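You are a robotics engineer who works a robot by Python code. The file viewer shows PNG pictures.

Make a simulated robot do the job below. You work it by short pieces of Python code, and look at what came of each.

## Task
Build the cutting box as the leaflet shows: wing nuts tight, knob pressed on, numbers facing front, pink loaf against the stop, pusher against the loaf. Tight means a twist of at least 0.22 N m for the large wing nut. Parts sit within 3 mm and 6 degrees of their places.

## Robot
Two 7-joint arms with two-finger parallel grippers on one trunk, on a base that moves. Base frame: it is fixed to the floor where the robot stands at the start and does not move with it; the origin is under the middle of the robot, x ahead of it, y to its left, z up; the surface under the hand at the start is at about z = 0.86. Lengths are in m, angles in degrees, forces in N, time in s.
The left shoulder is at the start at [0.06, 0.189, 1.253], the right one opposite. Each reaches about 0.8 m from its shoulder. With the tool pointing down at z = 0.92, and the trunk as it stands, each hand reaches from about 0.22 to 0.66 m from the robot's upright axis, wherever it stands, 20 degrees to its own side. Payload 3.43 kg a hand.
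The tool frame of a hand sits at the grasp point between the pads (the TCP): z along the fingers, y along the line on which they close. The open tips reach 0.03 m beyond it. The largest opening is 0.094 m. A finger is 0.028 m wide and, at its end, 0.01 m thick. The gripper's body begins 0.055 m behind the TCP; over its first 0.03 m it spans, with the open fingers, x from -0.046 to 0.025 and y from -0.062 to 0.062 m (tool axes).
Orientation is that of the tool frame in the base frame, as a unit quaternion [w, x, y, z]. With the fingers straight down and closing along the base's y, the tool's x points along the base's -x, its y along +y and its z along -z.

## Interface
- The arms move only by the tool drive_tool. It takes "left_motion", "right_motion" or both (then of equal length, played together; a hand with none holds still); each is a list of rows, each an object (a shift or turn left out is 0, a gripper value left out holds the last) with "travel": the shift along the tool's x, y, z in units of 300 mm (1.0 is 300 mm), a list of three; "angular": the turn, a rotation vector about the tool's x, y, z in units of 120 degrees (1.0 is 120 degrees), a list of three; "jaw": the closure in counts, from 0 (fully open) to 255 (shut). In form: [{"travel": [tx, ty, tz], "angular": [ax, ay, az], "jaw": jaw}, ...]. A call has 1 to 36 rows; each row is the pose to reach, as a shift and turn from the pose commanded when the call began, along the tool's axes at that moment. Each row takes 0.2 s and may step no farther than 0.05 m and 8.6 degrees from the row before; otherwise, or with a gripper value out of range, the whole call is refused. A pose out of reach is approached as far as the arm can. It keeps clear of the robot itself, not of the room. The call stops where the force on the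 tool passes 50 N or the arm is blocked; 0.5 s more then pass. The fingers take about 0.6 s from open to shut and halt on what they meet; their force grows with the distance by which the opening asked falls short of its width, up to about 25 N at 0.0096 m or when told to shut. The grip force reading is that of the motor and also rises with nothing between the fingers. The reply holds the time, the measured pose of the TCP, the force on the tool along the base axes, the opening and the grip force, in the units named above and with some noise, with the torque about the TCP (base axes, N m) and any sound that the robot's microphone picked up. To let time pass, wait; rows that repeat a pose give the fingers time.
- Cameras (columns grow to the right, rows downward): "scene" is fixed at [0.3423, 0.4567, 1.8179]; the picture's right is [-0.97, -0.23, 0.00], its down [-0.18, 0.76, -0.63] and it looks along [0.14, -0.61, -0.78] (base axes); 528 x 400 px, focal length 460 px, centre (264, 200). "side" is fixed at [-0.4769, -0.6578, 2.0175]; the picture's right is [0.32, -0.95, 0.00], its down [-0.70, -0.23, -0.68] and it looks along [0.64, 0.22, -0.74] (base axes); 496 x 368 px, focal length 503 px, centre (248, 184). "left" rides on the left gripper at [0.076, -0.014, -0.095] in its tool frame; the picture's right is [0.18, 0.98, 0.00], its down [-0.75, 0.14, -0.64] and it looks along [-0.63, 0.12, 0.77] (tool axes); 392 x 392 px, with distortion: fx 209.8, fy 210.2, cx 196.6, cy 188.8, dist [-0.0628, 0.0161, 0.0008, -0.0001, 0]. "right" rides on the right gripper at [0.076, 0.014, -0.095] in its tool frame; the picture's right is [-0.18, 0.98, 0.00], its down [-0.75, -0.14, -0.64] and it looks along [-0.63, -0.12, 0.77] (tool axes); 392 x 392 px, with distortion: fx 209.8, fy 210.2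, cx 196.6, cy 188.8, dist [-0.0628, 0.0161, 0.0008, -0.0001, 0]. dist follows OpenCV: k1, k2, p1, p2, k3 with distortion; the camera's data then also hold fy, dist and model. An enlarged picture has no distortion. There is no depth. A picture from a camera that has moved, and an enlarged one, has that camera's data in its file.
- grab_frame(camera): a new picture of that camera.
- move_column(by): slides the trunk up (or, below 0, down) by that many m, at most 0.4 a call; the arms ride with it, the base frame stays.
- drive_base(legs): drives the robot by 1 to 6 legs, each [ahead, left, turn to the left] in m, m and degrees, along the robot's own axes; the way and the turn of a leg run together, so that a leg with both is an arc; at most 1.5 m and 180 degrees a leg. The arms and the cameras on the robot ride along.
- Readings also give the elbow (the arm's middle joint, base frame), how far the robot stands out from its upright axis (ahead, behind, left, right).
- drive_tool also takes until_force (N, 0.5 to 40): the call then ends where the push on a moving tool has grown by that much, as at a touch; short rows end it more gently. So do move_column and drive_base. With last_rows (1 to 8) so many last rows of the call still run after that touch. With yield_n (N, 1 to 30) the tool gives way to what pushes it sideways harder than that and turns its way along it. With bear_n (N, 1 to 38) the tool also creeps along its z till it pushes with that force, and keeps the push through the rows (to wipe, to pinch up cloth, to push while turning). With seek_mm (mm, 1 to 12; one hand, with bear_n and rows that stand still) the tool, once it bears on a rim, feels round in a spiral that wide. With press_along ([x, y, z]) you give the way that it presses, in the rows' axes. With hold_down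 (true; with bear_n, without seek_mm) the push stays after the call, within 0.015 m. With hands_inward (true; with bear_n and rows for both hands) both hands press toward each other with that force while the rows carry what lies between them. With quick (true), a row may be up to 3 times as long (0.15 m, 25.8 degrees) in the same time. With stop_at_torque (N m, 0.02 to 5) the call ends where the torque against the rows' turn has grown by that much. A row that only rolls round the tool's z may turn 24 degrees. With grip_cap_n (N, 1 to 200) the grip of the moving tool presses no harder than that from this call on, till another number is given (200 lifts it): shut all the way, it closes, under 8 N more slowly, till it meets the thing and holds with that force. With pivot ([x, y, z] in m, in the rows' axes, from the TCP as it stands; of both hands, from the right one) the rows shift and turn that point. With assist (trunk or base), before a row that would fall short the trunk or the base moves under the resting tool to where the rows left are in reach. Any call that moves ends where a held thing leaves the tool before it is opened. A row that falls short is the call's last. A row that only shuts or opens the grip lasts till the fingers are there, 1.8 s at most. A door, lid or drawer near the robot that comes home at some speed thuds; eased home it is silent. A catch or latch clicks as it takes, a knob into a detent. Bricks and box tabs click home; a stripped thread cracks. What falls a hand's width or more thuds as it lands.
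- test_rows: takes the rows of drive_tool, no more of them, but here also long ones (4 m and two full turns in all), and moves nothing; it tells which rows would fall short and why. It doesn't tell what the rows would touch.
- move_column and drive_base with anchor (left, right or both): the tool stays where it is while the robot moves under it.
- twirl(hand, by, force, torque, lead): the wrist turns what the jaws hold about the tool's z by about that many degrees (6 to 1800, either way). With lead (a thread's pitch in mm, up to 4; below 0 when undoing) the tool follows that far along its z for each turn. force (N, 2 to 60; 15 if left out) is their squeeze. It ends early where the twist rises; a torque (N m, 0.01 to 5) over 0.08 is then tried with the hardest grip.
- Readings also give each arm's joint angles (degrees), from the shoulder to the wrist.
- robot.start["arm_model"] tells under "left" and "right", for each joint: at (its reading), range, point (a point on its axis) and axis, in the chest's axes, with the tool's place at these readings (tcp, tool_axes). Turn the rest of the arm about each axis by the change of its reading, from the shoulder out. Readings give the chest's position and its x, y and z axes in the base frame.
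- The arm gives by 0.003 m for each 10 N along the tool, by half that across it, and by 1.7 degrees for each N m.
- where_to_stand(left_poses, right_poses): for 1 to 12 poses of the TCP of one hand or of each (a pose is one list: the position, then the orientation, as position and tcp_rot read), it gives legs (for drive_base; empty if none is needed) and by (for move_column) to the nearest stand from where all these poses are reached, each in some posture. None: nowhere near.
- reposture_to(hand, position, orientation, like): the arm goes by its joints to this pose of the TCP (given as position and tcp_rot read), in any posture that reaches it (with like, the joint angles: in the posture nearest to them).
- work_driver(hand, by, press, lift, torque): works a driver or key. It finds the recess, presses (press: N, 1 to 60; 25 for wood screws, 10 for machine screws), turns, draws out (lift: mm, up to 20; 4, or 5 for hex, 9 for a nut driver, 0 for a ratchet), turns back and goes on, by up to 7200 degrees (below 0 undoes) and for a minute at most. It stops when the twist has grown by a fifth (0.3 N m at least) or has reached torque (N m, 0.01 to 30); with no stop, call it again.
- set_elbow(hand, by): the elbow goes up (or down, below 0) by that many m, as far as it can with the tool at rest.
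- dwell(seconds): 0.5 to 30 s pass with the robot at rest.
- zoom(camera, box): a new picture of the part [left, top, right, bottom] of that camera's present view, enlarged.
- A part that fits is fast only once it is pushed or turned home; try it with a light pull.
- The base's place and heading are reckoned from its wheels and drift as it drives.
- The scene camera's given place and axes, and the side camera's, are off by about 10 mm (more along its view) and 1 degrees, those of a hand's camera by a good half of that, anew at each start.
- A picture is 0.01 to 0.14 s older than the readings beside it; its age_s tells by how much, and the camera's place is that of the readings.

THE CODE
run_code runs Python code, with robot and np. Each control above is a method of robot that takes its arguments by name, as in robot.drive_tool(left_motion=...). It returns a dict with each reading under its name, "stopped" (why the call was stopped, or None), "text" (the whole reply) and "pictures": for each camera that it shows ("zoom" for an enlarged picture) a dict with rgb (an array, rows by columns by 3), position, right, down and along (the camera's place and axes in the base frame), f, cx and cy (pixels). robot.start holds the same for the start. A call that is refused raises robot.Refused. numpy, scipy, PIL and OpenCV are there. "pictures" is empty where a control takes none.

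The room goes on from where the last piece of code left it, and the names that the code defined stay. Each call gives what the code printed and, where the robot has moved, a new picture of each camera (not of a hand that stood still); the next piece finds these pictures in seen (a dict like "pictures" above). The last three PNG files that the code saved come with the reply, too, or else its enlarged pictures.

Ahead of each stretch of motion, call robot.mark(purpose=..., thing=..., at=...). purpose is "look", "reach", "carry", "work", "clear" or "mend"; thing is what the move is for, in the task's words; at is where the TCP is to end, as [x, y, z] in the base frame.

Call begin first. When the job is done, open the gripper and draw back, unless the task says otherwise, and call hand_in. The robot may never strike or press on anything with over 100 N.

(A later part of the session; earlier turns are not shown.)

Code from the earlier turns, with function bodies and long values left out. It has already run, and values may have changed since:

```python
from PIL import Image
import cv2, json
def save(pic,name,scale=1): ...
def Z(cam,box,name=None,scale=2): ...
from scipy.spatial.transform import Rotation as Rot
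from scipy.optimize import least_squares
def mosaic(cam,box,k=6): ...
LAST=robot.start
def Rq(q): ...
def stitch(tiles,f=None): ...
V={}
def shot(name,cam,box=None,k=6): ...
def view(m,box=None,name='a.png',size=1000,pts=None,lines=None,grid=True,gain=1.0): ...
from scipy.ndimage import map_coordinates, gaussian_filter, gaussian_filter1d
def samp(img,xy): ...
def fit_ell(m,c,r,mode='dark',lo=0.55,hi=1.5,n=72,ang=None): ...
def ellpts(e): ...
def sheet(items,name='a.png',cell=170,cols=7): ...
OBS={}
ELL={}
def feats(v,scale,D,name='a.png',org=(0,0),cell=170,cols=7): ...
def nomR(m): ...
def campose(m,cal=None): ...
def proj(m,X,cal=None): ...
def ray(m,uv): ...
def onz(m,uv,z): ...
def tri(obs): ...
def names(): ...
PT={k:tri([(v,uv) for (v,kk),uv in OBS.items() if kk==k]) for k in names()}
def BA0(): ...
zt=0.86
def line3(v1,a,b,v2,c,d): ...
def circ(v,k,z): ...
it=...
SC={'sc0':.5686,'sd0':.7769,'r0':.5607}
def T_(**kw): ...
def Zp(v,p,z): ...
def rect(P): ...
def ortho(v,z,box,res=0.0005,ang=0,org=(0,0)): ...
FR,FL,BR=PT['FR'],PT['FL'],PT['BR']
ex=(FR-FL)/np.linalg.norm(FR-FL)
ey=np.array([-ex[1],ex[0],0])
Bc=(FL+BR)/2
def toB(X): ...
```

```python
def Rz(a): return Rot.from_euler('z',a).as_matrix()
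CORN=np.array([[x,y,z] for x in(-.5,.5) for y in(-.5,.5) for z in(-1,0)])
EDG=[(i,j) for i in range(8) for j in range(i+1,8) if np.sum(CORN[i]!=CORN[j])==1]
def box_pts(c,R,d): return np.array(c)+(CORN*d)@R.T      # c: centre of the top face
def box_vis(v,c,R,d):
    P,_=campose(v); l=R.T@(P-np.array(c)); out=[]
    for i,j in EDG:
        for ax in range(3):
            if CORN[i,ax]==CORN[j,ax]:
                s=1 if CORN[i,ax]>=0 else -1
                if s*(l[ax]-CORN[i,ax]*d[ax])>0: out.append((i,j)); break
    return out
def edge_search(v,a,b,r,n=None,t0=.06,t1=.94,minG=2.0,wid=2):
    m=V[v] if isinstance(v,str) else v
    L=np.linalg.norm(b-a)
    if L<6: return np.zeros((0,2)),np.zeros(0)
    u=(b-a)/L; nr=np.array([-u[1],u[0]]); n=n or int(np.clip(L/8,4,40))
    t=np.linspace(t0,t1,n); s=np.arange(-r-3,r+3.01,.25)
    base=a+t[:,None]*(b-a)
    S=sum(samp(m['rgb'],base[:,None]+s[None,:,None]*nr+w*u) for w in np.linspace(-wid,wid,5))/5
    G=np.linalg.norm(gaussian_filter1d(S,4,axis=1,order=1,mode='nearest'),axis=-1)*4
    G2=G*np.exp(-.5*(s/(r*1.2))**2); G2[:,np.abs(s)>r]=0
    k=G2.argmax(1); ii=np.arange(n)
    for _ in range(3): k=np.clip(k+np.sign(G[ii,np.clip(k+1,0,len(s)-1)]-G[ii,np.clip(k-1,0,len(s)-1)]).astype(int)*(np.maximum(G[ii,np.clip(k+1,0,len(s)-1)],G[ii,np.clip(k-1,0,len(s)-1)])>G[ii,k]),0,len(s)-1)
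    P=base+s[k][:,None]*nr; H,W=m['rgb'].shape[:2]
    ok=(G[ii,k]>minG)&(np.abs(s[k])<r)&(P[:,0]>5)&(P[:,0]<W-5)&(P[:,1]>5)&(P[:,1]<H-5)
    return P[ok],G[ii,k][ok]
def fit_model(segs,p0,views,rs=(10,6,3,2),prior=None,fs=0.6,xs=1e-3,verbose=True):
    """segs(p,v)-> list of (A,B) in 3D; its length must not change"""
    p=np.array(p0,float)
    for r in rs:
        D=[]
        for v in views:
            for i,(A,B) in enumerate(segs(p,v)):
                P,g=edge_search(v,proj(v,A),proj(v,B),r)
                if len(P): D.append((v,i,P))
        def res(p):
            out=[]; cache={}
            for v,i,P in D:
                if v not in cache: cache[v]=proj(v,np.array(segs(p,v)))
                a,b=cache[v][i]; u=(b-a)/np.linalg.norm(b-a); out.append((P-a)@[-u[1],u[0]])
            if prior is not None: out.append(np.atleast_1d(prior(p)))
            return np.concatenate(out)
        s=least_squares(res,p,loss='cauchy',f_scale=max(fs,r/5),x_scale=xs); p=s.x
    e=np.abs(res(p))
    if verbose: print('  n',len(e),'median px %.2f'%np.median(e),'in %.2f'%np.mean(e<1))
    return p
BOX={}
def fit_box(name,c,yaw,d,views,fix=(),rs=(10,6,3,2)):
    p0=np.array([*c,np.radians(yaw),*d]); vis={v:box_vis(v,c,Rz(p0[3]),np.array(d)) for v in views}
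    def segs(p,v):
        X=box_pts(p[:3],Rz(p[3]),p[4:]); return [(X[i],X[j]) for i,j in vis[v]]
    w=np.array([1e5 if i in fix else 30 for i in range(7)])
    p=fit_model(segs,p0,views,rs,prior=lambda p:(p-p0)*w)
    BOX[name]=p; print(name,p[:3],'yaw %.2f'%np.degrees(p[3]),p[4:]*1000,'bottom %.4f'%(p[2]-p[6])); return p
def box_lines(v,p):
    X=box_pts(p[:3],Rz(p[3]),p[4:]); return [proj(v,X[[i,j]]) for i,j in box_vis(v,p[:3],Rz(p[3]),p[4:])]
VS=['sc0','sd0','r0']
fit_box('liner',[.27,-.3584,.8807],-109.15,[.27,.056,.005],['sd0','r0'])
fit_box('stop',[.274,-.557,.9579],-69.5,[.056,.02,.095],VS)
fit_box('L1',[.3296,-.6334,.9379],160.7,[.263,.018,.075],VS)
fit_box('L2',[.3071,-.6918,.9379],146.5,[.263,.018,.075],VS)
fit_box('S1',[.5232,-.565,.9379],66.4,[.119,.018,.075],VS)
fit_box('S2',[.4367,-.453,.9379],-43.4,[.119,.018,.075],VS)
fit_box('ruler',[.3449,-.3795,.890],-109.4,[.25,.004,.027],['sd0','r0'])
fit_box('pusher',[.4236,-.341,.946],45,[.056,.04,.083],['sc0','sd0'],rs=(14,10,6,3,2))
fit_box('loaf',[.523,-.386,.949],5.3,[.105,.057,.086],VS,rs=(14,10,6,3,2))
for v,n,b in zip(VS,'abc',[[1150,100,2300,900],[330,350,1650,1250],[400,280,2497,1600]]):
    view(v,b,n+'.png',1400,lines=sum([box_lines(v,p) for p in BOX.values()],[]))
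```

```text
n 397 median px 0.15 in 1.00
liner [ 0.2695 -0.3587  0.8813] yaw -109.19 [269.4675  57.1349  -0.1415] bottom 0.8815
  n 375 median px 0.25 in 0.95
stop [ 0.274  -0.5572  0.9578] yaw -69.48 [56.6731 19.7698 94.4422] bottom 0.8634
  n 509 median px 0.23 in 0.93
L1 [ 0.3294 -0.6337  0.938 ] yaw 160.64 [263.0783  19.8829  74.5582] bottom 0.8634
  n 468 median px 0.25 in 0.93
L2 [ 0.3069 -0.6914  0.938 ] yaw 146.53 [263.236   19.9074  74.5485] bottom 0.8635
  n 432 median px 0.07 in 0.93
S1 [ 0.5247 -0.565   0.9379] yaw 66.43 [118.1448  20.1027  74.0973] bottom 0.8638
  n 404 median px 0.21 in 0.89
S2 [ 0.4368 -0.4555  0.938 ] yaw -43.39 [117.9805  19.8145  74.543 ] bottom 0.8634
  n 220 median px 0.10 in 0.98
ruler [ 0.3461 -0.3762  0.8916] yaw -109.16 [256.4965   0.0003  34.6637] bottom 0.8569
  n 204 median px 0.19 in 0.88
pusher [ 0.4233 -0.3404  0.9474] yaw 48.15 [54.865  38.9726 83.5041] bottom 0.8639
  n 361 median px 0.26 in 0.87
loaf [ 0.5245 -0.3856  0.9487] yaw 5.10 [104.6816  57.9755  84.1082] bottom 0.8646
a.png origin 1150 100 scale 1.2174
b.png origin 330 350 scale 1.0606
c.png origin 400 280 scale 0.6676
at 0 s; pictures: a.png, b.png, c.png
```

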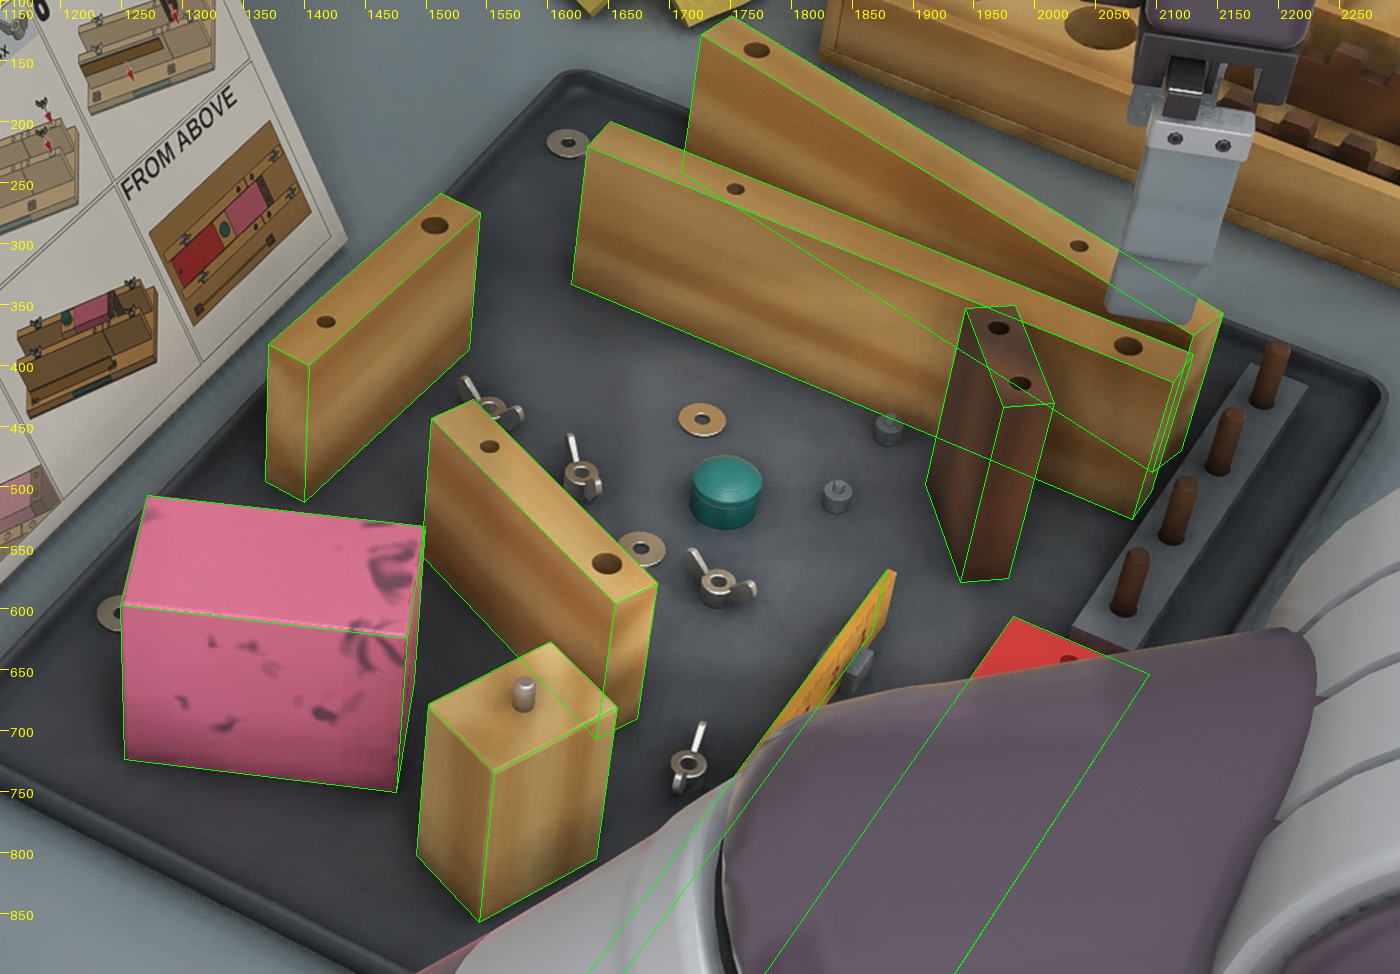

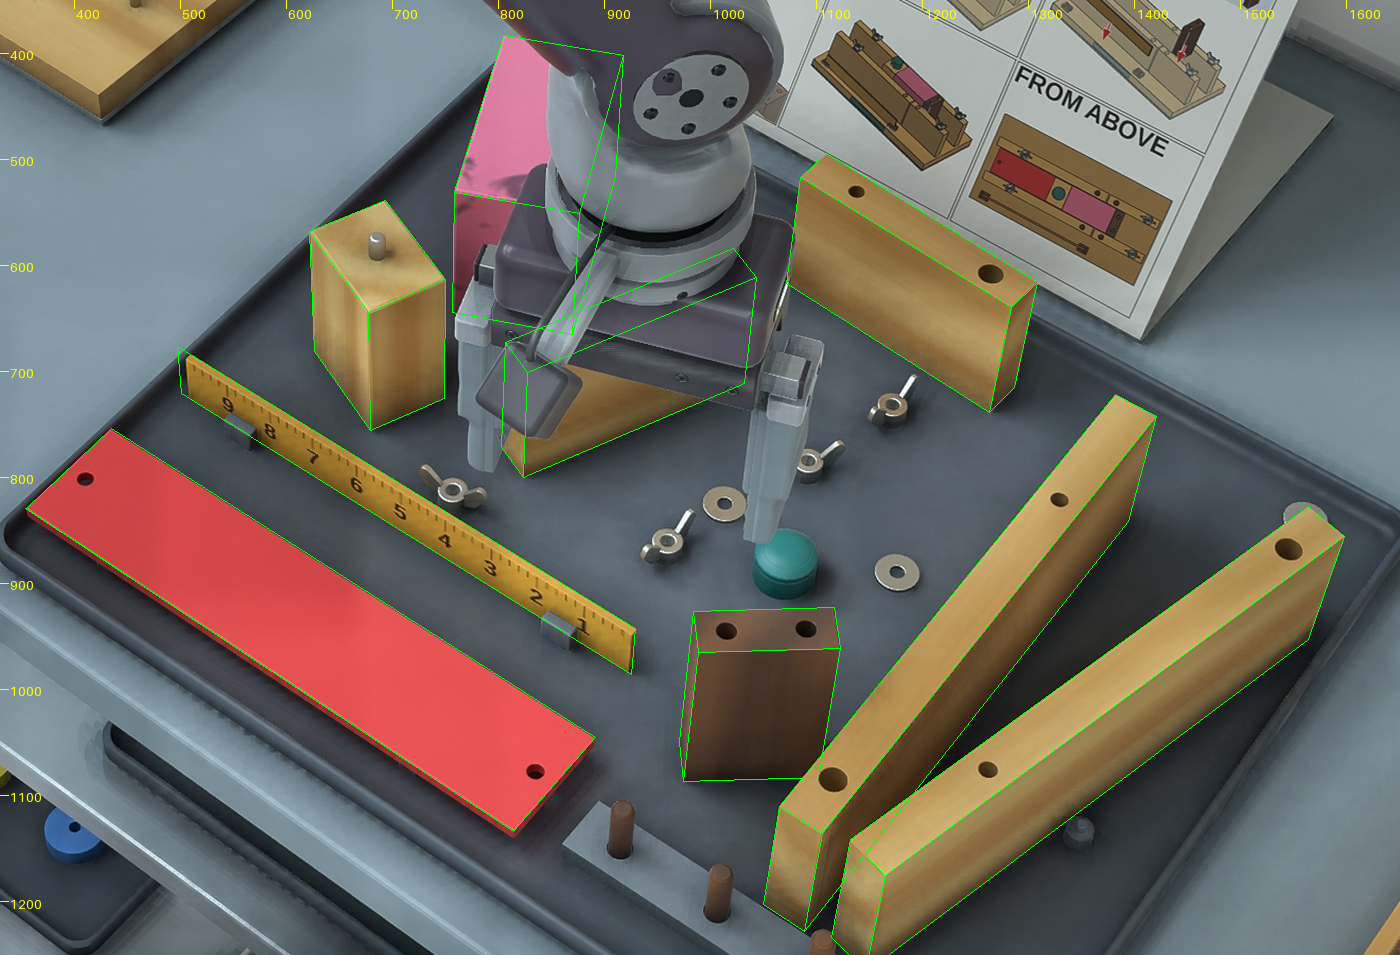

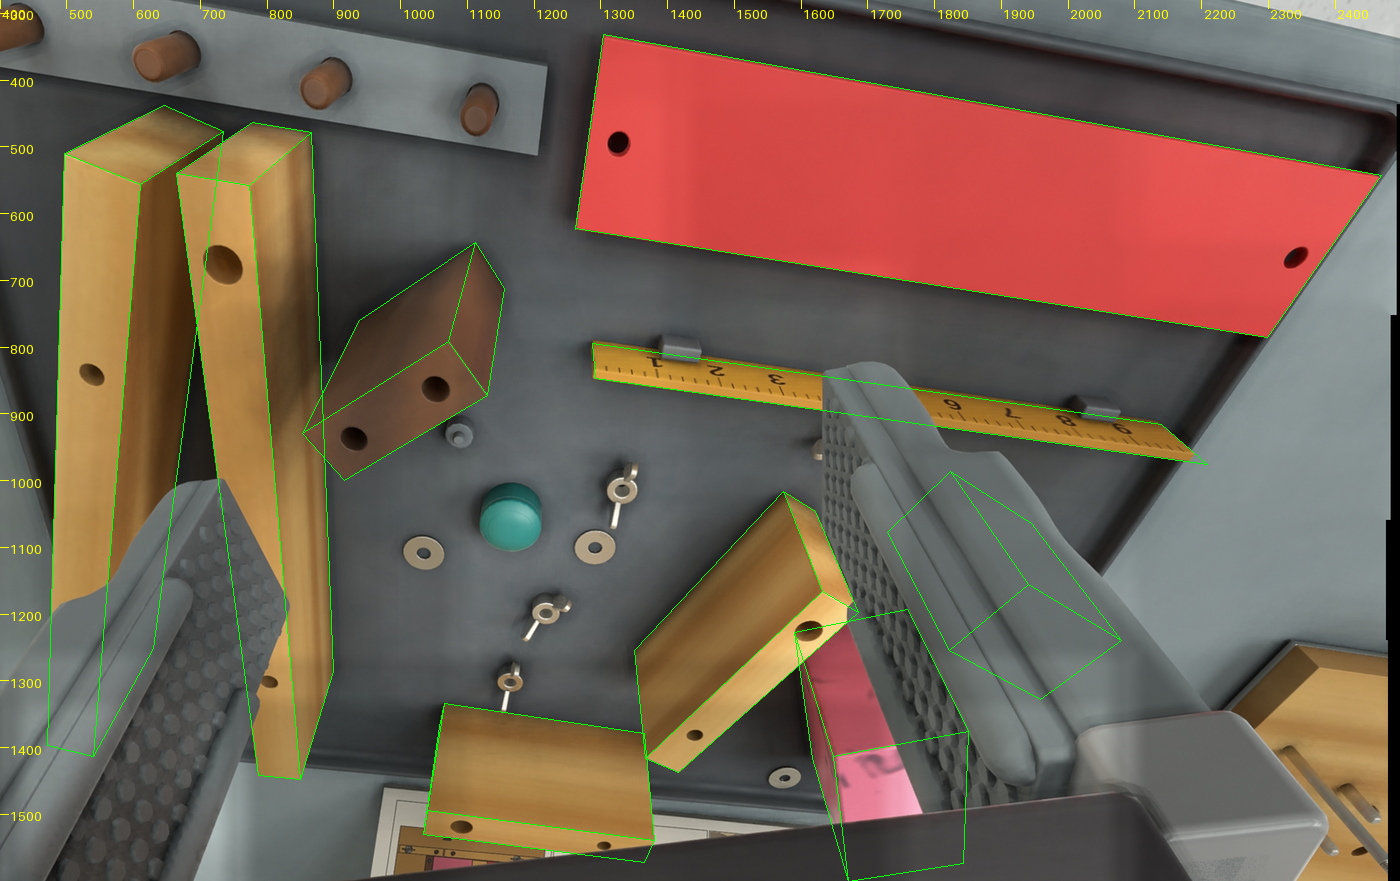

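```python
AM=robot.start['arm_model']
def FK(side,q,all=False):
    a=AM[side]; T=np.eye(4); pts=[]
    for i in range(7):
        ax=np.array(a['axis'][i]); ax=ax/np.linalg.norm(ax); p=np.array(a['point'][i]); R=Rot.from_rotvec(ax*np.radians(q[i]-a['at'][i])).as_matrix()
        pts.append(T[:3,:3]@p+T[:3,3]); M=np.eye(4); M[:3,:3]=R; M[:3,3]=p-R@p; T=T@M
    X=T[:3,:3]@a['tcp']+T[:3,3]; R=T[:3,:3]@np.array(a['tool_axes']).T
    return (X,R,np.array(pts)) if all else (X,R)
# envelope with the tool straight down
best={}
for j2 in np.arange(-18,155,1.):
  for j3 in (-26,-15,-5,0,5,15,30,60,95):
    for j6 in (55,50,45):
        j4=180-j2-j3-j6
        if 2<=j4<=147:
            X,R=FK('left',[0,j2,j3,j4,0,j6,0]); key=(j6,round((X[2]+1.253)/.05)*.05); r=X[0]-0.0588
            if r>best.get(key,(0,))[0]: best[key]=(round(r,3),j2,j3,j4)
for k in sorted(best):
    if .8<k[1]<1.2: print(k,best[k])
th=np.radians(-20.0); nT=np.array([np.cos(th),np.sin(th),0]); uT=np.array([-np.sin(th),np.cos(th),0])
def NU(X): X=np.array(X); return np.array([X[:2]@nT[:2],X[:2]@uT[:2]])
def fromB(x,y,z=0): return Bc+ex*x/1000+ey*y/1000+np.array([0,0,z/1000])
def Rdown(psi):
    a=np.radians(psi); x=np.array([np.cos(a),np.sin(a),0]); z=np.array([0,0,-1.]); return np.stack([x,np.cross(z,x),z],1)
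def quat(R): q=Rot.from_matrix(R).as_quat(); return [float(q[3]),*map(float,q[:3])]
def pose(X,psi): return [*map(float,X),*quat(Rdown(psi))]
for nm,P in [('LB stud',[pose(fromB(-125,40.5,110),69)]),('liner',[pose([.27,-.359,.91],69),pose(fromB(-45,0,30),69),pose(fromB(-45,0,150),69)]),('dowel',[pose([.163,-.654,.91],160),pose(fromB(50,40.5,40),160)])]:
    for h in('left_poses','right_poses'):
        print(nm,h,robot.where_to_stand(**{h:P})['text'])
for k in ['W1','W2','W3','W4','N1','N2','N3','N4']: print(k,NU(PT[k]))
for k in BOX: print(k,NU(BOX[k][:3]))
for k in [(-125,40.5),(-125,-40.5),(170,40.5),(170,-40.5),(-58,40.5),(-58,-40.5),(50,40.5),(-50,-81)]: print(k,NU(fromB(*k)))
```

```text
(45, 0.8500000000000001) (np.float64(0.537), np.float64(93.0), -15, np.float64(57.0))
(45, 0.9) (np.float64(0.537), np.float64(92.0), -15, np.float64(58.0))
(45, 0.9500000000000001) (np.float64(0.534), np.float64(83.0), -15, np.float64(67.0))
(45, 1.0) (np.float64(0.523), np.float64(74.0), -15, np.float64(76.0))
(45, 1.05) (np.float64(0.501), np.float64(64.0), -15, np.float64(86.0))
(45, 1.1) (np.float64(0.471), np.float64(54.0), -15, np.float64(96.0))
(45, 1.1500000000000001) (np.float64(0.425), np.float64(42.0), -15, np.float64(108.0))
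(50, 0.8500000000000001) (np.float64(0.549), np.float64(97.0), -15, np.float64(48.0))
(50, 0.9) (np.float64(0.551), np.float64(89.0), -15, np.float64(56.0))
(50, 0.9500000000000001) (np.float64(0.55), np.float64(87.0), -15, np.float64(58.0))
(50, 1.0) (np.float64(0.542), np.float64(78.0), -15, np.float64(67.0))
(50, 1.05) (np.float64(0.525), np.float64(68.0), -15, np.float64(77.0))
(50, 1.1) (np.float64(0.498), np.float64(53.0), -5, np.float64(82.0))
(50, 1.1500000000000001) (np.float64(0.459), np.float64(47.0), -15, np.float64(98.0))
(55, 0.8500000000000001) (np.float64(0.559), np.float64(100.0), -15, np.float64(40.0))
(55, 0.9) (np.float64(0.563), np.float64(91.0), -15, np.float64(49.0))
(55, 0.9500000000000001) (np.float64(0.563), np.float64(89.0), -15, np.float64(51.0))
(55, 1.0) (np.float64(0.558), np.float64(81.0), -15, np.float64(59.0))
(55, 1.05) (np.float64(0.545), np.float64(72.0), -15, np.float64(68.0))
(55, 1.1) (np.float64(0.522), np.float64(55.0), 0, np.float64(70.0))
(55, 1.1500000000000001) (np.float64(0.49), np.float64(47.0), -5, np.float64(83.0))
LB stud left_poses legs: [[0.15, 0.3, 0.0], [0.0, 0.0, -90.0]]
by: 0.0
LB stud right_poses legs: [[0.15, 0.15, 0.0], [0.0, 0.0, 60.0]]
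by: 0.0
liner left_poses legs: [[0.075, 0.075, 0.0], [0.0, 0.0, -90.0]]
by: 0.0
liner right_poses legs: [[0.075, 0.15, 0.0], [0.0, 0.0, 30.0]]
by: 0.0
dowel left_poses legs: [[0.0, -0.075, 0.0], [0.0, 0.0, -90.0]]
by: -0.1
dowel right_poses legs: None
by: None
W1 [ 0.5684 -0.4263]
W2 [ 0.552  -0.3448]
W3 [ 0.707  -0.5533]
W4 [ 0.7052 -0.1973]
N1 [ 0.5146 -0.3396]
N2 [ 0.5911 -0.3631]
N3 [ 0.6423 -0.3751]
N4 [ 0.4775 -0.2477]
liner [ 0.3759 -0.2449]
stop [ 0.448  -0.4298]
L1 [ 0.5263 -0.4828]
L2 [ 0.5249 -0.5447]
S1 [ 0.6863 -0.3515]
S2 [ 0.5663 -0.2787]
ruler [ 0.4539 -0.2351]
pusher [ 0.5142 -0.1751]
loaf [ 0.6248 -0.1829]
(-125, 40.5) [0.7014 0.3608]
(-125, -40.5) [0.6204 0.3621]
(170, 40.5) [0.6967 0.0659]
(170, -40.5) [0.6157 0.0671]
(-58, 40.5) [0.7003 0.2938]
(-58, -40.5) [0.6193 0.2951]
(50, 40.5) [0.6986 0.1858]
(-50, -81) [0.5787 0.2877]
at 0 s; pictures: scene, side
```

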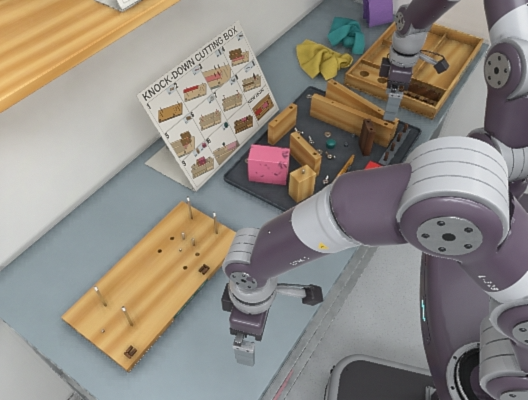

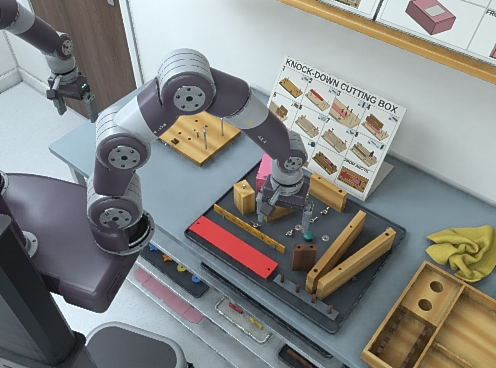

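```python
shot('scb','scene',[300,335,460,400]); shot('sdb','side',[60,300,220,368]); shot('rb','right',[245,0,392,40])
view('scb',None,'a.png',1000,gain=1.3); view('sdb',None,'b.png',1000,gain=1.3); view('rb',None,'c.png',1000,gain=1.3)
```

```text
a.png origin 0 0 scale 1.0406
b.png origin 0 0 scale 1.0406
c.png origin 0 0 scale 1.1587
at 0 s; pictures: a.png, b.png, c.png
```

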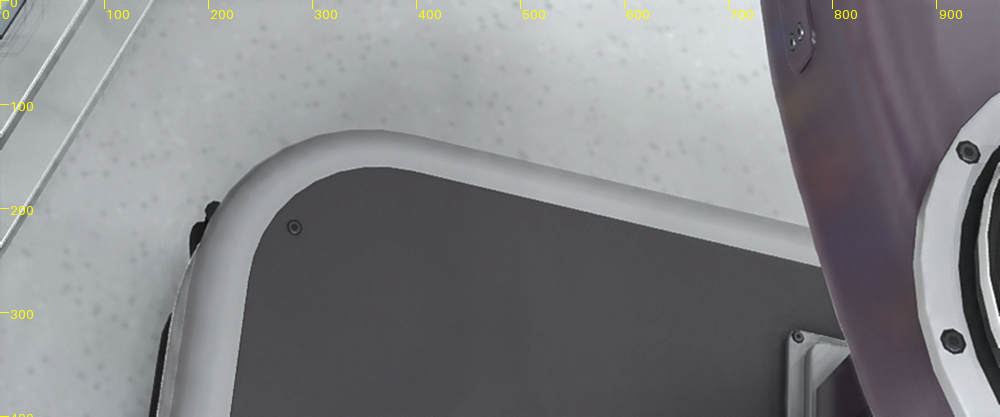

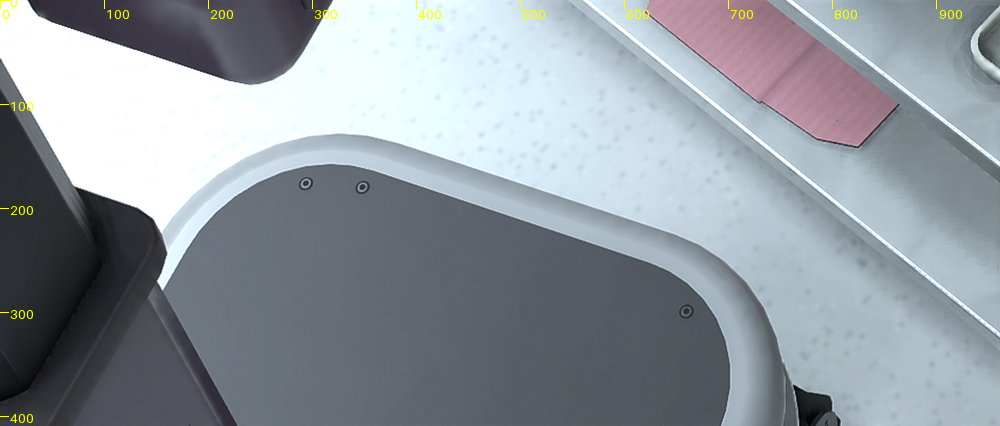

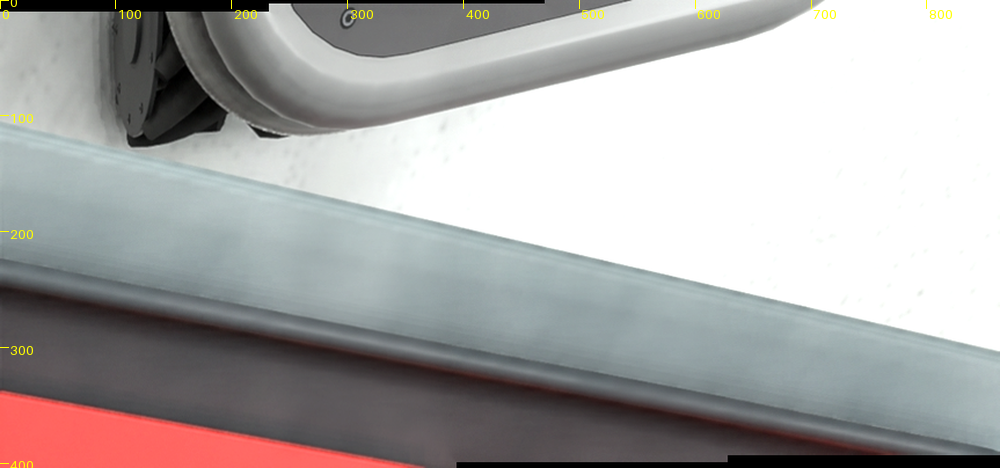

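```python
view('sc0',[1050,1300,1750,1880],'a.png',1400); view('sd0',[720,560,1160,900],'b.png',1400)
shot('sdl','side',[35,50,110,130]); view('sdl',None,'c.png',1100)
```

```text
a.png origin 1050 1300 scale 2.0
b.png origin 720 560 scale 3.0
c.png origin 0 0 scale 2.0
at 0 s; pictures: a.png, b.png, c.png
```

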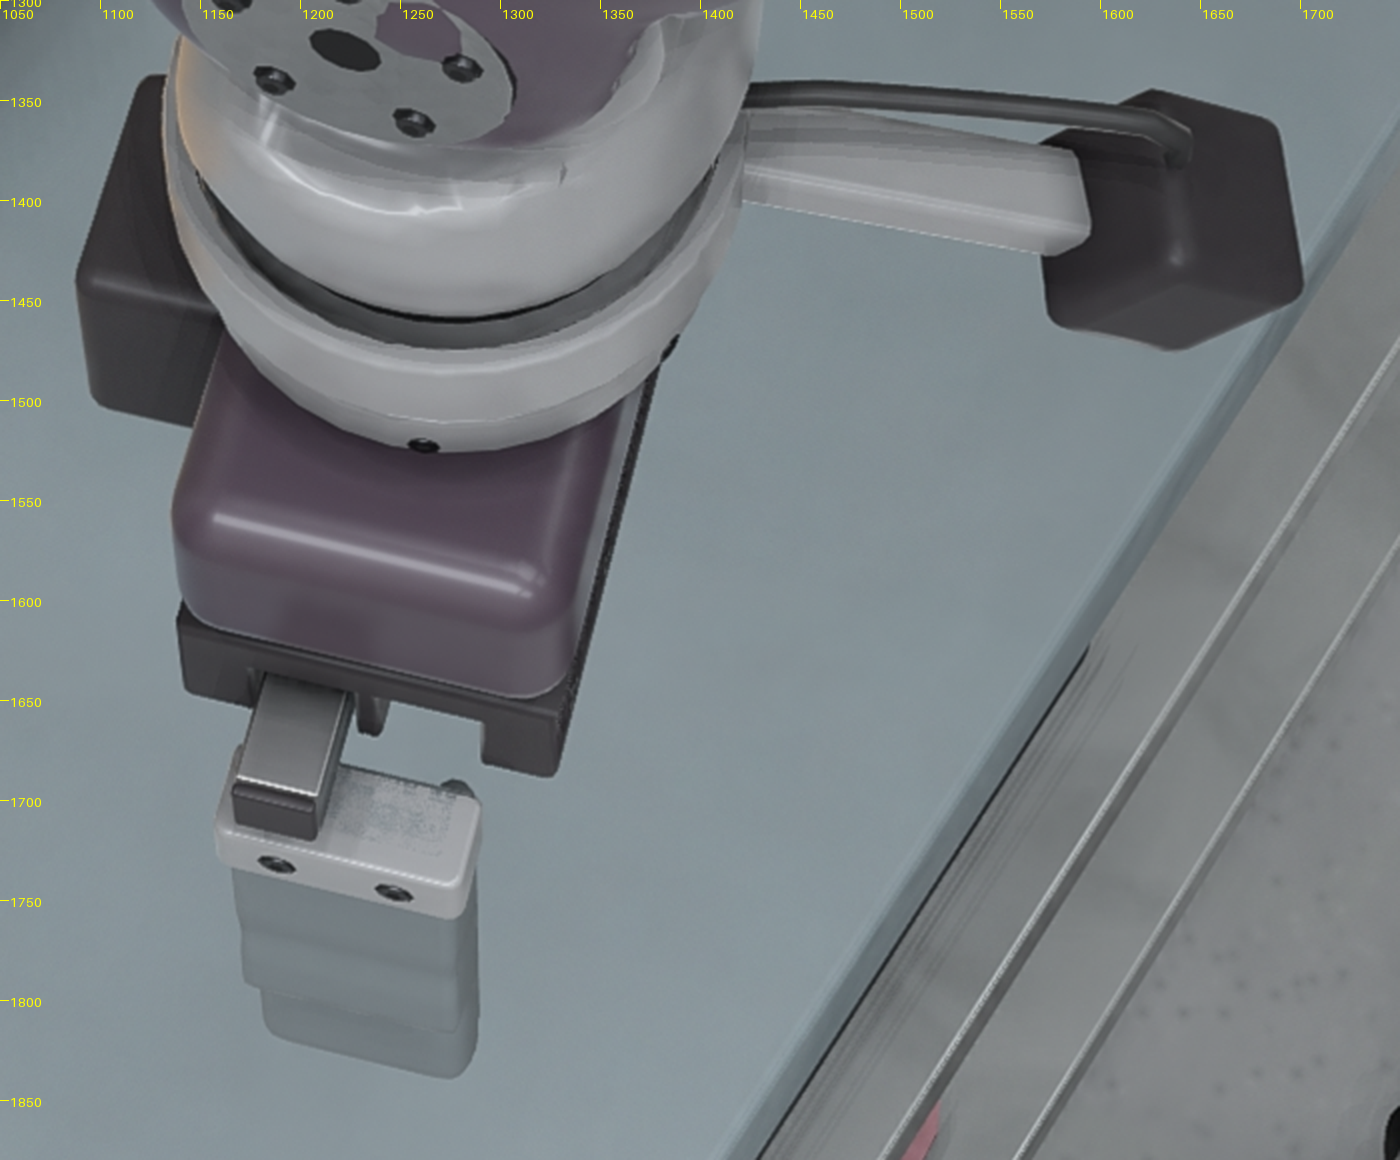

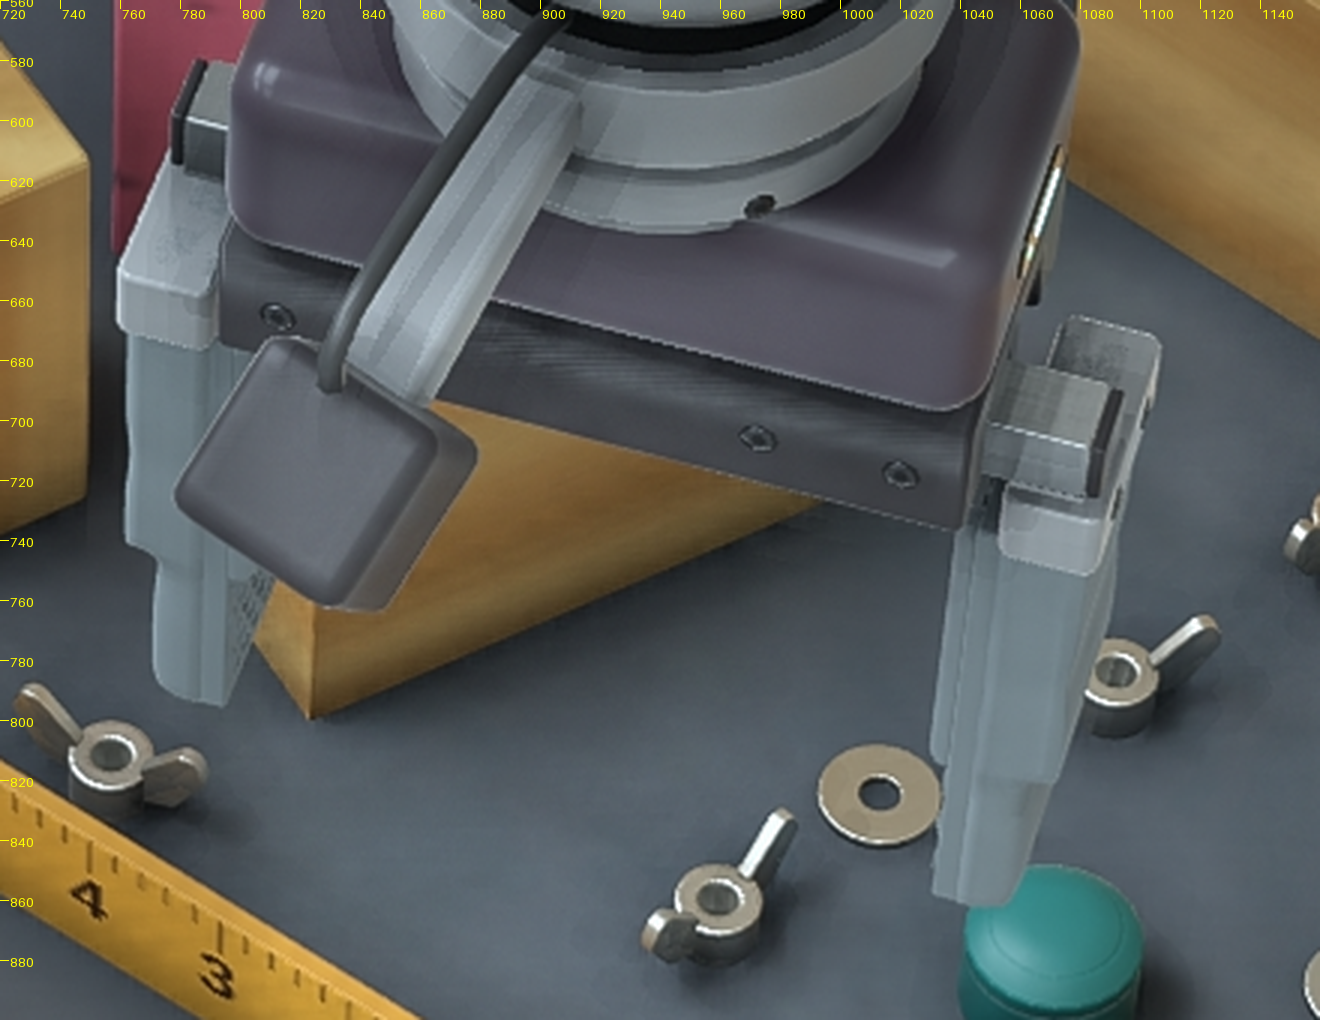

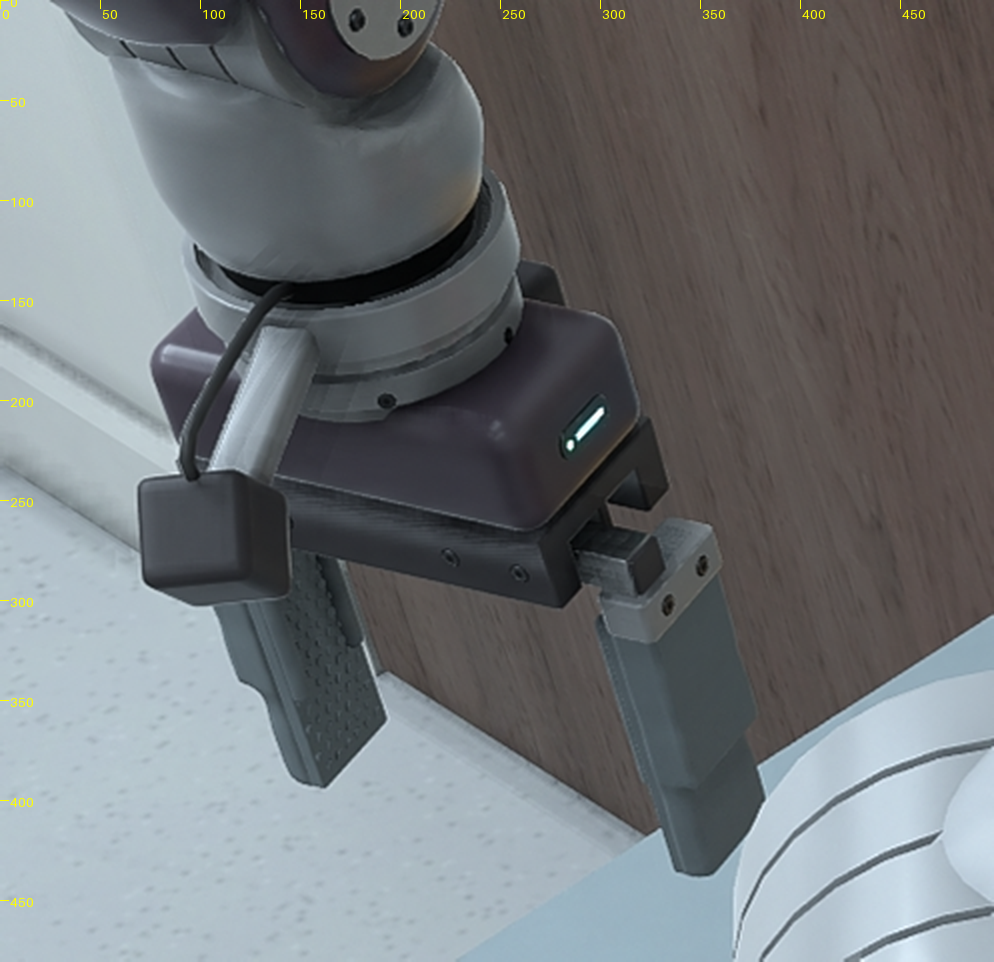

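```python
SC.update(scb=1.0406,sdb=1.0406,rb=1.1587)
X,e=T_(scb=(294,227),sdb=(686,311),rb=(348,17)); print('screw',X,e)
zb=X[2]
print('outline',[Zp('scb',p,zb-.015)[:2] for p in [(700,205),(420,138),(300,143),(215,205),(178,300),(165,400)]])
print('outline',[Zp('sdb',p,zb-.015)[:2] for p in [(175,220),(260,153),(340,134),(680,240),(765,320),(782,380)]])
for z in(.05,.076,.1): print('wheel',z,Zp('rb',(135,55),z),Zp('sdb',(830,420),z),Zp('rb',(130,145),z))
print('low shelf',line3('sc0f',(815,1198),(1130,745),'sd0f',(380,833),(715,1105)),line3('sc0f',(845,1198),(1145,745),'sd0f',(380,833),(715,1105)))
for z in (.2,.25,.3,.35): print(z,NU(Zp('sdb',(570,0),z)),NU(Zp('sdb',(1000,345),z)),'|',NU(Zp('scb',(0,250),z)),NU(Zp('scb',(153,0),z)))
# gripper points in the tool frame (left): carrier screws and tip corners
tL=np.array(robot.start['left_position']); RL=Rq(robot.start['left_tcp_rot'])
def tl(X): return RL.T@(X-tL)*1000
print('left tip outer edge, at z=.03', tl(onz('sc0',np.array((275,1037))/2+(1050,1300),tL[2]-.03)),tl(onz('sc0',np.array((462,1078))/2+(1050,1300),tL[2]-.03)))
print('left -y finger tip',tl(tri([('l0',np.array((850,205))/.9715),('sdl',np.array((678,871))/2)])))
print('body screws',tl(tri([('l0',np.array((624,802))/.9715),('sdl',np.array((518,573))/2)])),tl(tri([('l0',np.array((962,838))/.9715),('sdl',np.array((449,557))/2)])))
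Image.new('RGB',(8,8)).save('a.png')
```

```text
screw [ 0.1778 -0.1301  0.244 ] [0.4, 0.7, 1.0]
outline [array([-0.0416, -0.2021]), array([ 0.1137, -0.2025]), array([ 0.1791, -0.1834]), array([ 0.2207, -0.1373]), array([ 0.2329, -0.0812]), array([ 0.2318, -0.0279])]
outline [array([0.137 , 0.1913]), array([0.1921, 0.1647]), array([0.219 , 0.1244]), array([ 0.2231, -0.1033]), array([ 0.1936, -0.172 ]), array([ 0.1635, -0.196 ])]
wheel 0.05 [ 0.1724 -0.1917  0.05  ] [ 0.2134 -0.1888  0.05  ] [ 0.2171 -0.1938  0.05  ]
wheel 0.076 [ 0.1722 -0.1983  0.076 ] [ 0.2043 -0.195   0.076 ] [ 0.2159 -0.2004  0.076 ]
wheel 0.1 [ 0.1721 -0.2044  0.1   ] [ 0.1958 -0.2008  0.1   ] [ 0.2149 -0.2065  0.1   ]
low shelf (array([ 0.3649, -0.1831, -0.0463]), array([-0.4082, -0.8773,  0.2525])) (array([ 0.3346, -0.123 ,  0.1178]), array([-0.3875, -0.9094,  0.1508]))
0.2 [0.3251 0.1633] [ 0.3247 -0.2044] | [0.3442 0.0249] [ 0.3441 -0.1513]
0.25 [0.31   0.1372] [ 0.3097 -0.2204] | [0.3385 0.0412] [ 0.3383 -0.1295]
0.3 [0.295  0.1111] [ 0.2947 -0.2364] | [0.3327 0.0576] [ 0.3326 -0.1077]
0.35 [0.2799 0.085 ] [ 0.2796 -0.2523] | [0.327  0.0739] [ 0.3269 -0.086 ]
left tip outer edge, at z=.03 [-11.6229  54.0484  29.9768] [14.355  53.3255 30.0288]
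left -y finger tip [ 12.1185 -49.8602  33.6592]
body screws [ 22.8363 -40.8961 -61.0032] [ 22.2495 -22.5822 -60.5392]
at 0 s; pictures: a.png
```

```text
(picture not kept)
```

```python
LOG=[]
TWO=np.eye(4)   # odometry frame -> my measuring frame
def H(R,t): M=np.eye(4); M[:3,:3]=R; M[:3,3]=t; return M
_r=np.array([0.1843,0.9829,0]); _a=np.array([-0.6310,0.1183,0.7667]); _a/=np.linalg.norm(_a); _r-=_a*(_r@_a); _r/=np.linalg.norm(_r)
ENOM=H(np.stack([_r,np.cross(_a,_r),_a],1),[0.076,-0.01425,-0.095])
def camO(p): return H(nomR(p),p['position'])
def note(r,show=True):
    global LAST
    LAST=r
    p=r['pictures'].get('left') if r.get('pictures') else None
    if p is None: p=robot.grab_frame(camera='left')['pictures']['left']
    r['camO']=camO(p); LOG.append({k:v for k,v in r.items() if k!='pictures'})
    if show:
        T=cur(); print('t %.1f'%r['clock'],'stop:',r['stopped'],'| W',T[:3,3],'psi %.2f'%psi_of(T),'tilt',np.degrees(T[:2,2]).round(2),'| F',r['left_wrist_force'],'M',r['left_ft_torque'],'w',r['left_grip_width'],'g',r['left_finger_force'],'| J',r['left_joint angles'],'chest z',r['chest position'][2])
        extra=[l for l in r['text'].split('\n') if not any(l.startswith(k) for k in('clock','left_','right_','trunk tr','robot x','stands','chest'))]
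        if extra: print('   ',extra)
    return r
def cur(): return TWO@LAST['camO']@np.linalg.inv(ENOM)
def psi_of(T): return np.degrees(np.arctan2(T[1,0],T[0,0]))
def cnt(w): return float(np.clip(255*(1-w/0.094),0,255))
def wrap(a): return (a+180)%360-180
def plan(T0,wps,acc=0.4,blend=0.04):
    """wps: dicts with p, psi (unwrapped from the start's), tilt (rotvec, world), v (share of top speed on the way to it), b (corner rounding), w (opening on the way to it)"""
    ps0=psi_of(T0); t0=Rot.from_matrix(T0[:3,:3]@Rdown(ps0).T).as_rotvec()
    Q=[np.r_[T0[:3,3],ps0,t0]]
    for w in wps:
        ps=Q[-1][3] if w.get('psi') is None else Q[-1][3]+(wrap(w['psi']-Q[-1][3]) if not w.get('turn') else w['turn'])
        Q.append(np.r_[w['p'],ps,w.get('tilt',np.zeros(3))])
    Q=np.array(Q); P=[Q[0]]; seg=[0]
    for i in range(1,len(Q)):
        a=P[-1]; L=np.linalg.norm(Q[i,:3]-Q[i-1,:3])
        if i<len(Q)-1:
            L2=np.linalg.norm(Q[i+1,:3]-Q[i,:3]); b=wps[i-1].get('b',blend)
            A=Q[i]+(Q[i-1]-Q[i])*min(b/max(L,1e-6),.5); B=Q[i]+(Q[i+1]-Q[i])*min(b/max(L2,1e-6),.5)
            for t in np.linspace(0,1,41)[1:]: P.append(a+(A-a)*t); seg.append(i-1)
            for t in np.linspace(0,1,21)[1:]: P.append((1-t)**2*A+2*t*(1-t)*Q[i]+t*t*B); seg.append(i-1 if t<=.5 else i)
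        else:
            for t in np.linspace(0,1,41)[1:]: P.append(a+(Q[i]-a)*t); seg.append(i-1)
    P=np.array(P); d=np.diff(P,axis=0)
    ds=np.maximum(np.maximum(np.linalg.norm(d[:,:3],axis=1)/.046,np.hypot(d[:,3],np.degrees(np.linalg.norm(d[:,4:],axis=1)))/8.0),1e-9)
    v=np.array([wps[s].get('v',1.) for s in seg]); v[0]=min(v[0],.15); v[-1]=min(v[-1],.08)
    for i in range(1,len(v)): v[i]=min(v[i],np.sqrt(v[i-1]**2+2*acc*ds[i-1]))
    for i in range(len(v)-2,-1,-1): v[i]=min(v[i],np.sqrt(v[i+1]**2+2*acc*.7*ds[i]))
    t=np.r_[0,np.cumsum(2*ds/(v[1:]+v[:-1]))]; n=max(1,int(np.ceil(t[-1]))); ts=np.linspace(0,t[-1],n+1)[1:]
    out=[]
    for x in ts:
        q=np.array([np.interp(x,t,P[:,k]) for k in range(7)]); s=seg[min(np.searchsorted(t,x-1e-9),len(seg)-1)]
        out.append((H(Rot.from_rotvec(q[4:]).as_matrix()@Rdown(q[3]),q[:3]),wps[s].get('w')))
    return out
def rows_of(T0,poses):
    rows=[]; prev=np.zeros(3)
    for T,w in poses:
        D=np.linalg.inv(T0)@T; rv=Rot.from_matrix(D[:3,:3]).as_rotvec(); a=np.linalg.norm(rv)
        if a>1e-6:
            alt=rv*(1-2*np.pi/a)
            if np.linalg.norm(alt-prev)<np.linalg.norm(rv-prev): rv=alt
        prev=rv; r={'travel':[float(x) for x in D[:3,3]/.3],'angular':[float(x) for x in np.degrees(rv)/120]}
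        if w is not None: r['jaw']=cnt(w)
        rows.append(r)
    return rows
def go(wps,test=False,acc=0.4,**kw):
    T0=cur(); rows=rows_of(T0,plan(T0,wps,acc))
    if len(rows)>36: raise Exception('too many rows %d'%len(rows))
    t=robot.test_rows(left_motion=rows)
    if test: print(len(rows),'rows:',t['text']); return t
    if 'short' in t['text'].lower() and not kw.pop('anyway',False) and not t['text'].lower().startswith('no '): print('NOT RUN',t['text']); raise Exception('reach')
    return note(robot.drive_tool(left_motion=rows,**kw))
def toO(X): return [float(x) for x in (np.linalg.inv(TWO)@np.r_[X,1])[:3]]
def mark(purpose,thing,X): robot.mark(purpose=purpose,thing=thing,at=toO(X))
note(dict(robot.start))
TR=H(Rq(robot.start['right_tcp_rot']),robot.start['right_position'])
rowsR=rows_of(TR,plan(TR,[dict(p=[0.28,-0.24,1.11])]))
t=robot.test_rows(right_motion=rowsR); print(len(rowsR),t)
t=go([dict(p=[0.261,0.27,1.05])],test=True)
t=go([dict(p=[0.261,0.27,0.90])],test=True)
t=go([dict(p=[0.63,0.19,0.92])],test=True); print(t)
t=go([dict(p=[0.66,0.19,0.92])],test=True); print(t)
```

```text
t 0.0 stop: None | W [0.4234 0.1632 1.1104] psi 179.96 tilt [-0.05  0.08] | F [-0.1, 0.7, -0.4] M [0.03, 0.0, -0.03] w 0.0941 g 0.1 | J [-3.7, 18.3, 18.4, 105.9, 0.0, 37.3, 3.7] chest z 1.253
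9 {'stopped': None, 'text': 'every row is in reach', 'every row is in reach': '', 'pictures': {}}
7 rows: every row is in reach
9 rows: every row is in reach
9 rows: left hand would fall short: row 9 (row 9: joint 6 at its end (1 is at the shoulder); short by 0.009 m and 0.0 degrees; no clear posture reaches the last pose from here; it does with the base 0.1 m ahead and 0.0 to the left; it does with the tool turned by [11.0, -11.0, 0.0] degrees about the base axes; with assist the robot looks for a place from which the rows are in reach)
{'stopped': None, 'text': 'left hand would fall short: row 9 (row 9: joint 6 at its end (1 is at the shoulder); short by 0.009 m and 0.0 degrees; no clear posture reaches the last pose from here; it does with the base 0.1 m ahead and 0.0 to the left; it does with the tool turned by [11.0, -11.0, 0.0] degrees about the base axes; with assist the robot looks for a place from which the rows are in reach)', 'left hand would fall short': 'row 9 (row 9: joint 6 at its end (1 is at the shoulder); short by 0.009 m and 0.0 degrees; no clear posture reaches the last pose from here; it does with the base 0.1 m ahead and 0.0 to the left; it does with the tool turned by [11.0, -11.0, 0.0] degrees about the base axes; with assist the robot looks for a place from which the rows are in reach)', 'pictures': {}}
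10 rows: left hand would fall short: row 8, 9, 10 (row 8: joint 6 at its end (1 is at the shoulder); short by 0.021 m and 0.0 degrees; no clear posture reaches the last pose from here; it does with the base 0.1 m ahead and 0.0 to the left; it does with the tool turned by [0.0, -30.0, 0.0] degrees about the base axes; with assist the robot looks for a place from which the rows are in reach)
{'stopped': None, 'text': 'left hand would fall short: row 8, 9, 10 (row 8: joint 6 at its end (1 is at the shoulder); short by 0.021 m and 0.0 degrees; no clear posture reaches the last pose from here; it does with the base 0.1 m ahead and 0.0 to the left; it does with the tool turned by [0.0, -30.0, 0.0] degrees about the base axes; with assist the robot looks for a place from which the rows are in reach)', 'left hand would fall short': 'row 8, 9, 10 (row 8: joint 6 at its end (1 is at the shoulder); short by 0.021 m and 0.0 degrees; no clear posture reaches the last pose from here; it does with the base 0.1 m ahead and 0.0 to the left; it does with the tool turned by [0.0, -30.0, 0.0] degrees about the base axes; with assist the robot looks for a place from which the rows are in reach)', 'pictures': {}}
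at 0 s; pictures: scene, side
```

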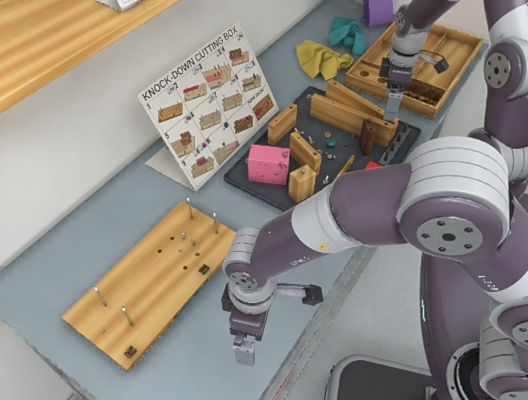

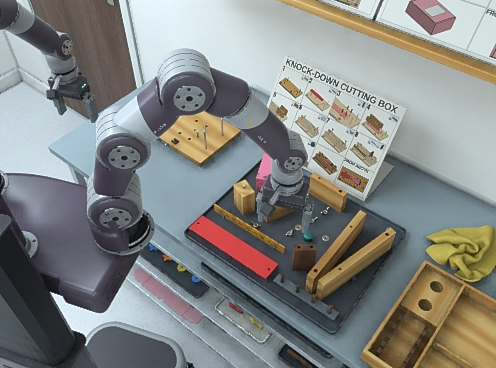

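```python
def go(wps,test=False,acc=0.4,anyway=False,**kw):
    T0=cur(); rows=rows_of(T0,plan(T0,wps,acc))
    if len(rows)>36: raise Exception('too many rows %d'%len(rows))
    t=robot.test_rows(left_motion=rows)
    if test: print(len(rows),'rows:',t['text']); return t
    if not t['text'].startswith('every row') and not anyway: raise Exception('NOT RUN '+t['text'])
    return note(robot.drive_tool(left_motion=rows,**kw))
robot.mark(purpose='reach',thing='red liner',at=[0.27,-0.359,0.907])
r=note(robot.drive_tool(right_motion=rowsR)); print(r['text'])
r=note(robot.drive_base(legs=[[-0.012,-0.008,-100]])); print(r['text'])
```

```text
t 2.9 stop: None | W [0.4244 0.1631 1.1091] psi 179.93 tilt [-0.12 -0.01] | F [0.0, -0.3, -0.5] M [0.01, -0.01, -0.01] w 0.0941 g 0.0 | J [-3.8, 18.4, 18.4, 105.8, -0.1, 37.5, 3.8] chest z 1.2529
    ["right joints allow a turn about the tool's z of: [180.0, -160.0]"]
clock: 2.9
left_position: [0.4249, 0.1643, 1.1105]
left_tcp_rot: [-0.001, 0.0, 1.0, 0.0]
left_wrist_force: [0.0, -0.3, -0.5]
left_ft_torque: [0.01, -0.01, -0.01]
left_grip_width: 0.0941
left_finger_force: 0.0
left_joint angles: [-3.8, 18.4, 18.4, 105.8, -0.1, 37.5, 3.8]
left_elbow: [0.2319, 0.1764, 1.509]
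right_position: [0.2791, -0.2387, 1.1109]
right_tcp_rot: [-0.001, -0.001, 1.0, 0.0]
right_wrist_force: [-0.7, 0.0, 0.9]
right_ft_torque: [-0.01, 0.03, -0.02]
right_grip_width: 0.0942
right_finger_force: 0.0
right_joint angles: [12.9, -5.3, 27.1, 132.7, 0.1, 25.7, -12.9]
right_elbow: [0.1342, -0.2052, 1.5453]
right joints allow a turn about the tool's z of: [180.0, -160.0]
trunk travel left (down, up): [-0.825, 0.165]
robot x, y, heading: [-0.0012, 0.0019, 0.2]
stands out: [0.471, 0.23, 0.258, 0.301]
chest position: [0.0011, -0.0001, 1.2529]
chest axes: [[1.0, 0.0, -0.001], [0.0, 1.0, 0.0002], [0.001, -0.0002, 1.0]]
t 7.8 stop: None | W [ 0.0645 -0.4459  1.1099] psi 78.41 tilt [0.07 0.15] | F [0.0, 0.0, 0.1] M [-0.04, 0.01, -0.01] w 0.0941 g 0.0 | J [-3.8, 18.4, 18.4, 105.8, -0.1, 37.5, 3.8] chest z 1.252
clock: 7.8
left_position: [0.0651, -0.4456, 1.1116]
left_tcp_rot: [0.001, 0.775, 0.632, 0.001]
left_wrist_force: [0.0, 0.0, 0.1]
left_ft_torque: [-0.04, 0.01, -0.01]
left_grip_width: 0.0941
left_finger_force: 0.0
left_joint angles: [-3.8, 18.4, 18.4, 105.8, -0.1, 37.5, 3.8]
left_elbow: [0.1194, -0.2571, 1.5117]
right_position: [-0.3012, -0.2227, 1.1117]
right_tcp_rot: [0.0, 0.774, 0.633, 0.002]
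right_wrist_force: [0.8, 0.1, 0.3]
right_ft_torque: [-0.03, 0.02, -0.02]
right_grip_width: 0.0942
right_finger_force: 0.1
right_joint angles: [12.9, -5.3, 27.1, 132.7, 0.1, 25.7, -12.9]
right_elbow: [-0.2413, -0.0848, 1.5478]
trunk travel left (down, up): [-0.825, 0.165]
robot x, y, heading: [-0.0113, 0.0009, -101.4]
stands out: [0.471, 0.237, 0.258, 0.301]
chest position: [-0.0125, 0.0027, 1.252]
chest axes: [[-0.1999, -0.9798, -0.0013], [0.9798, -0.1999, 0.0002], [-0.0004, -0.0012, 1.0]]
at 8 s; pictures: scene, right, left, side
```

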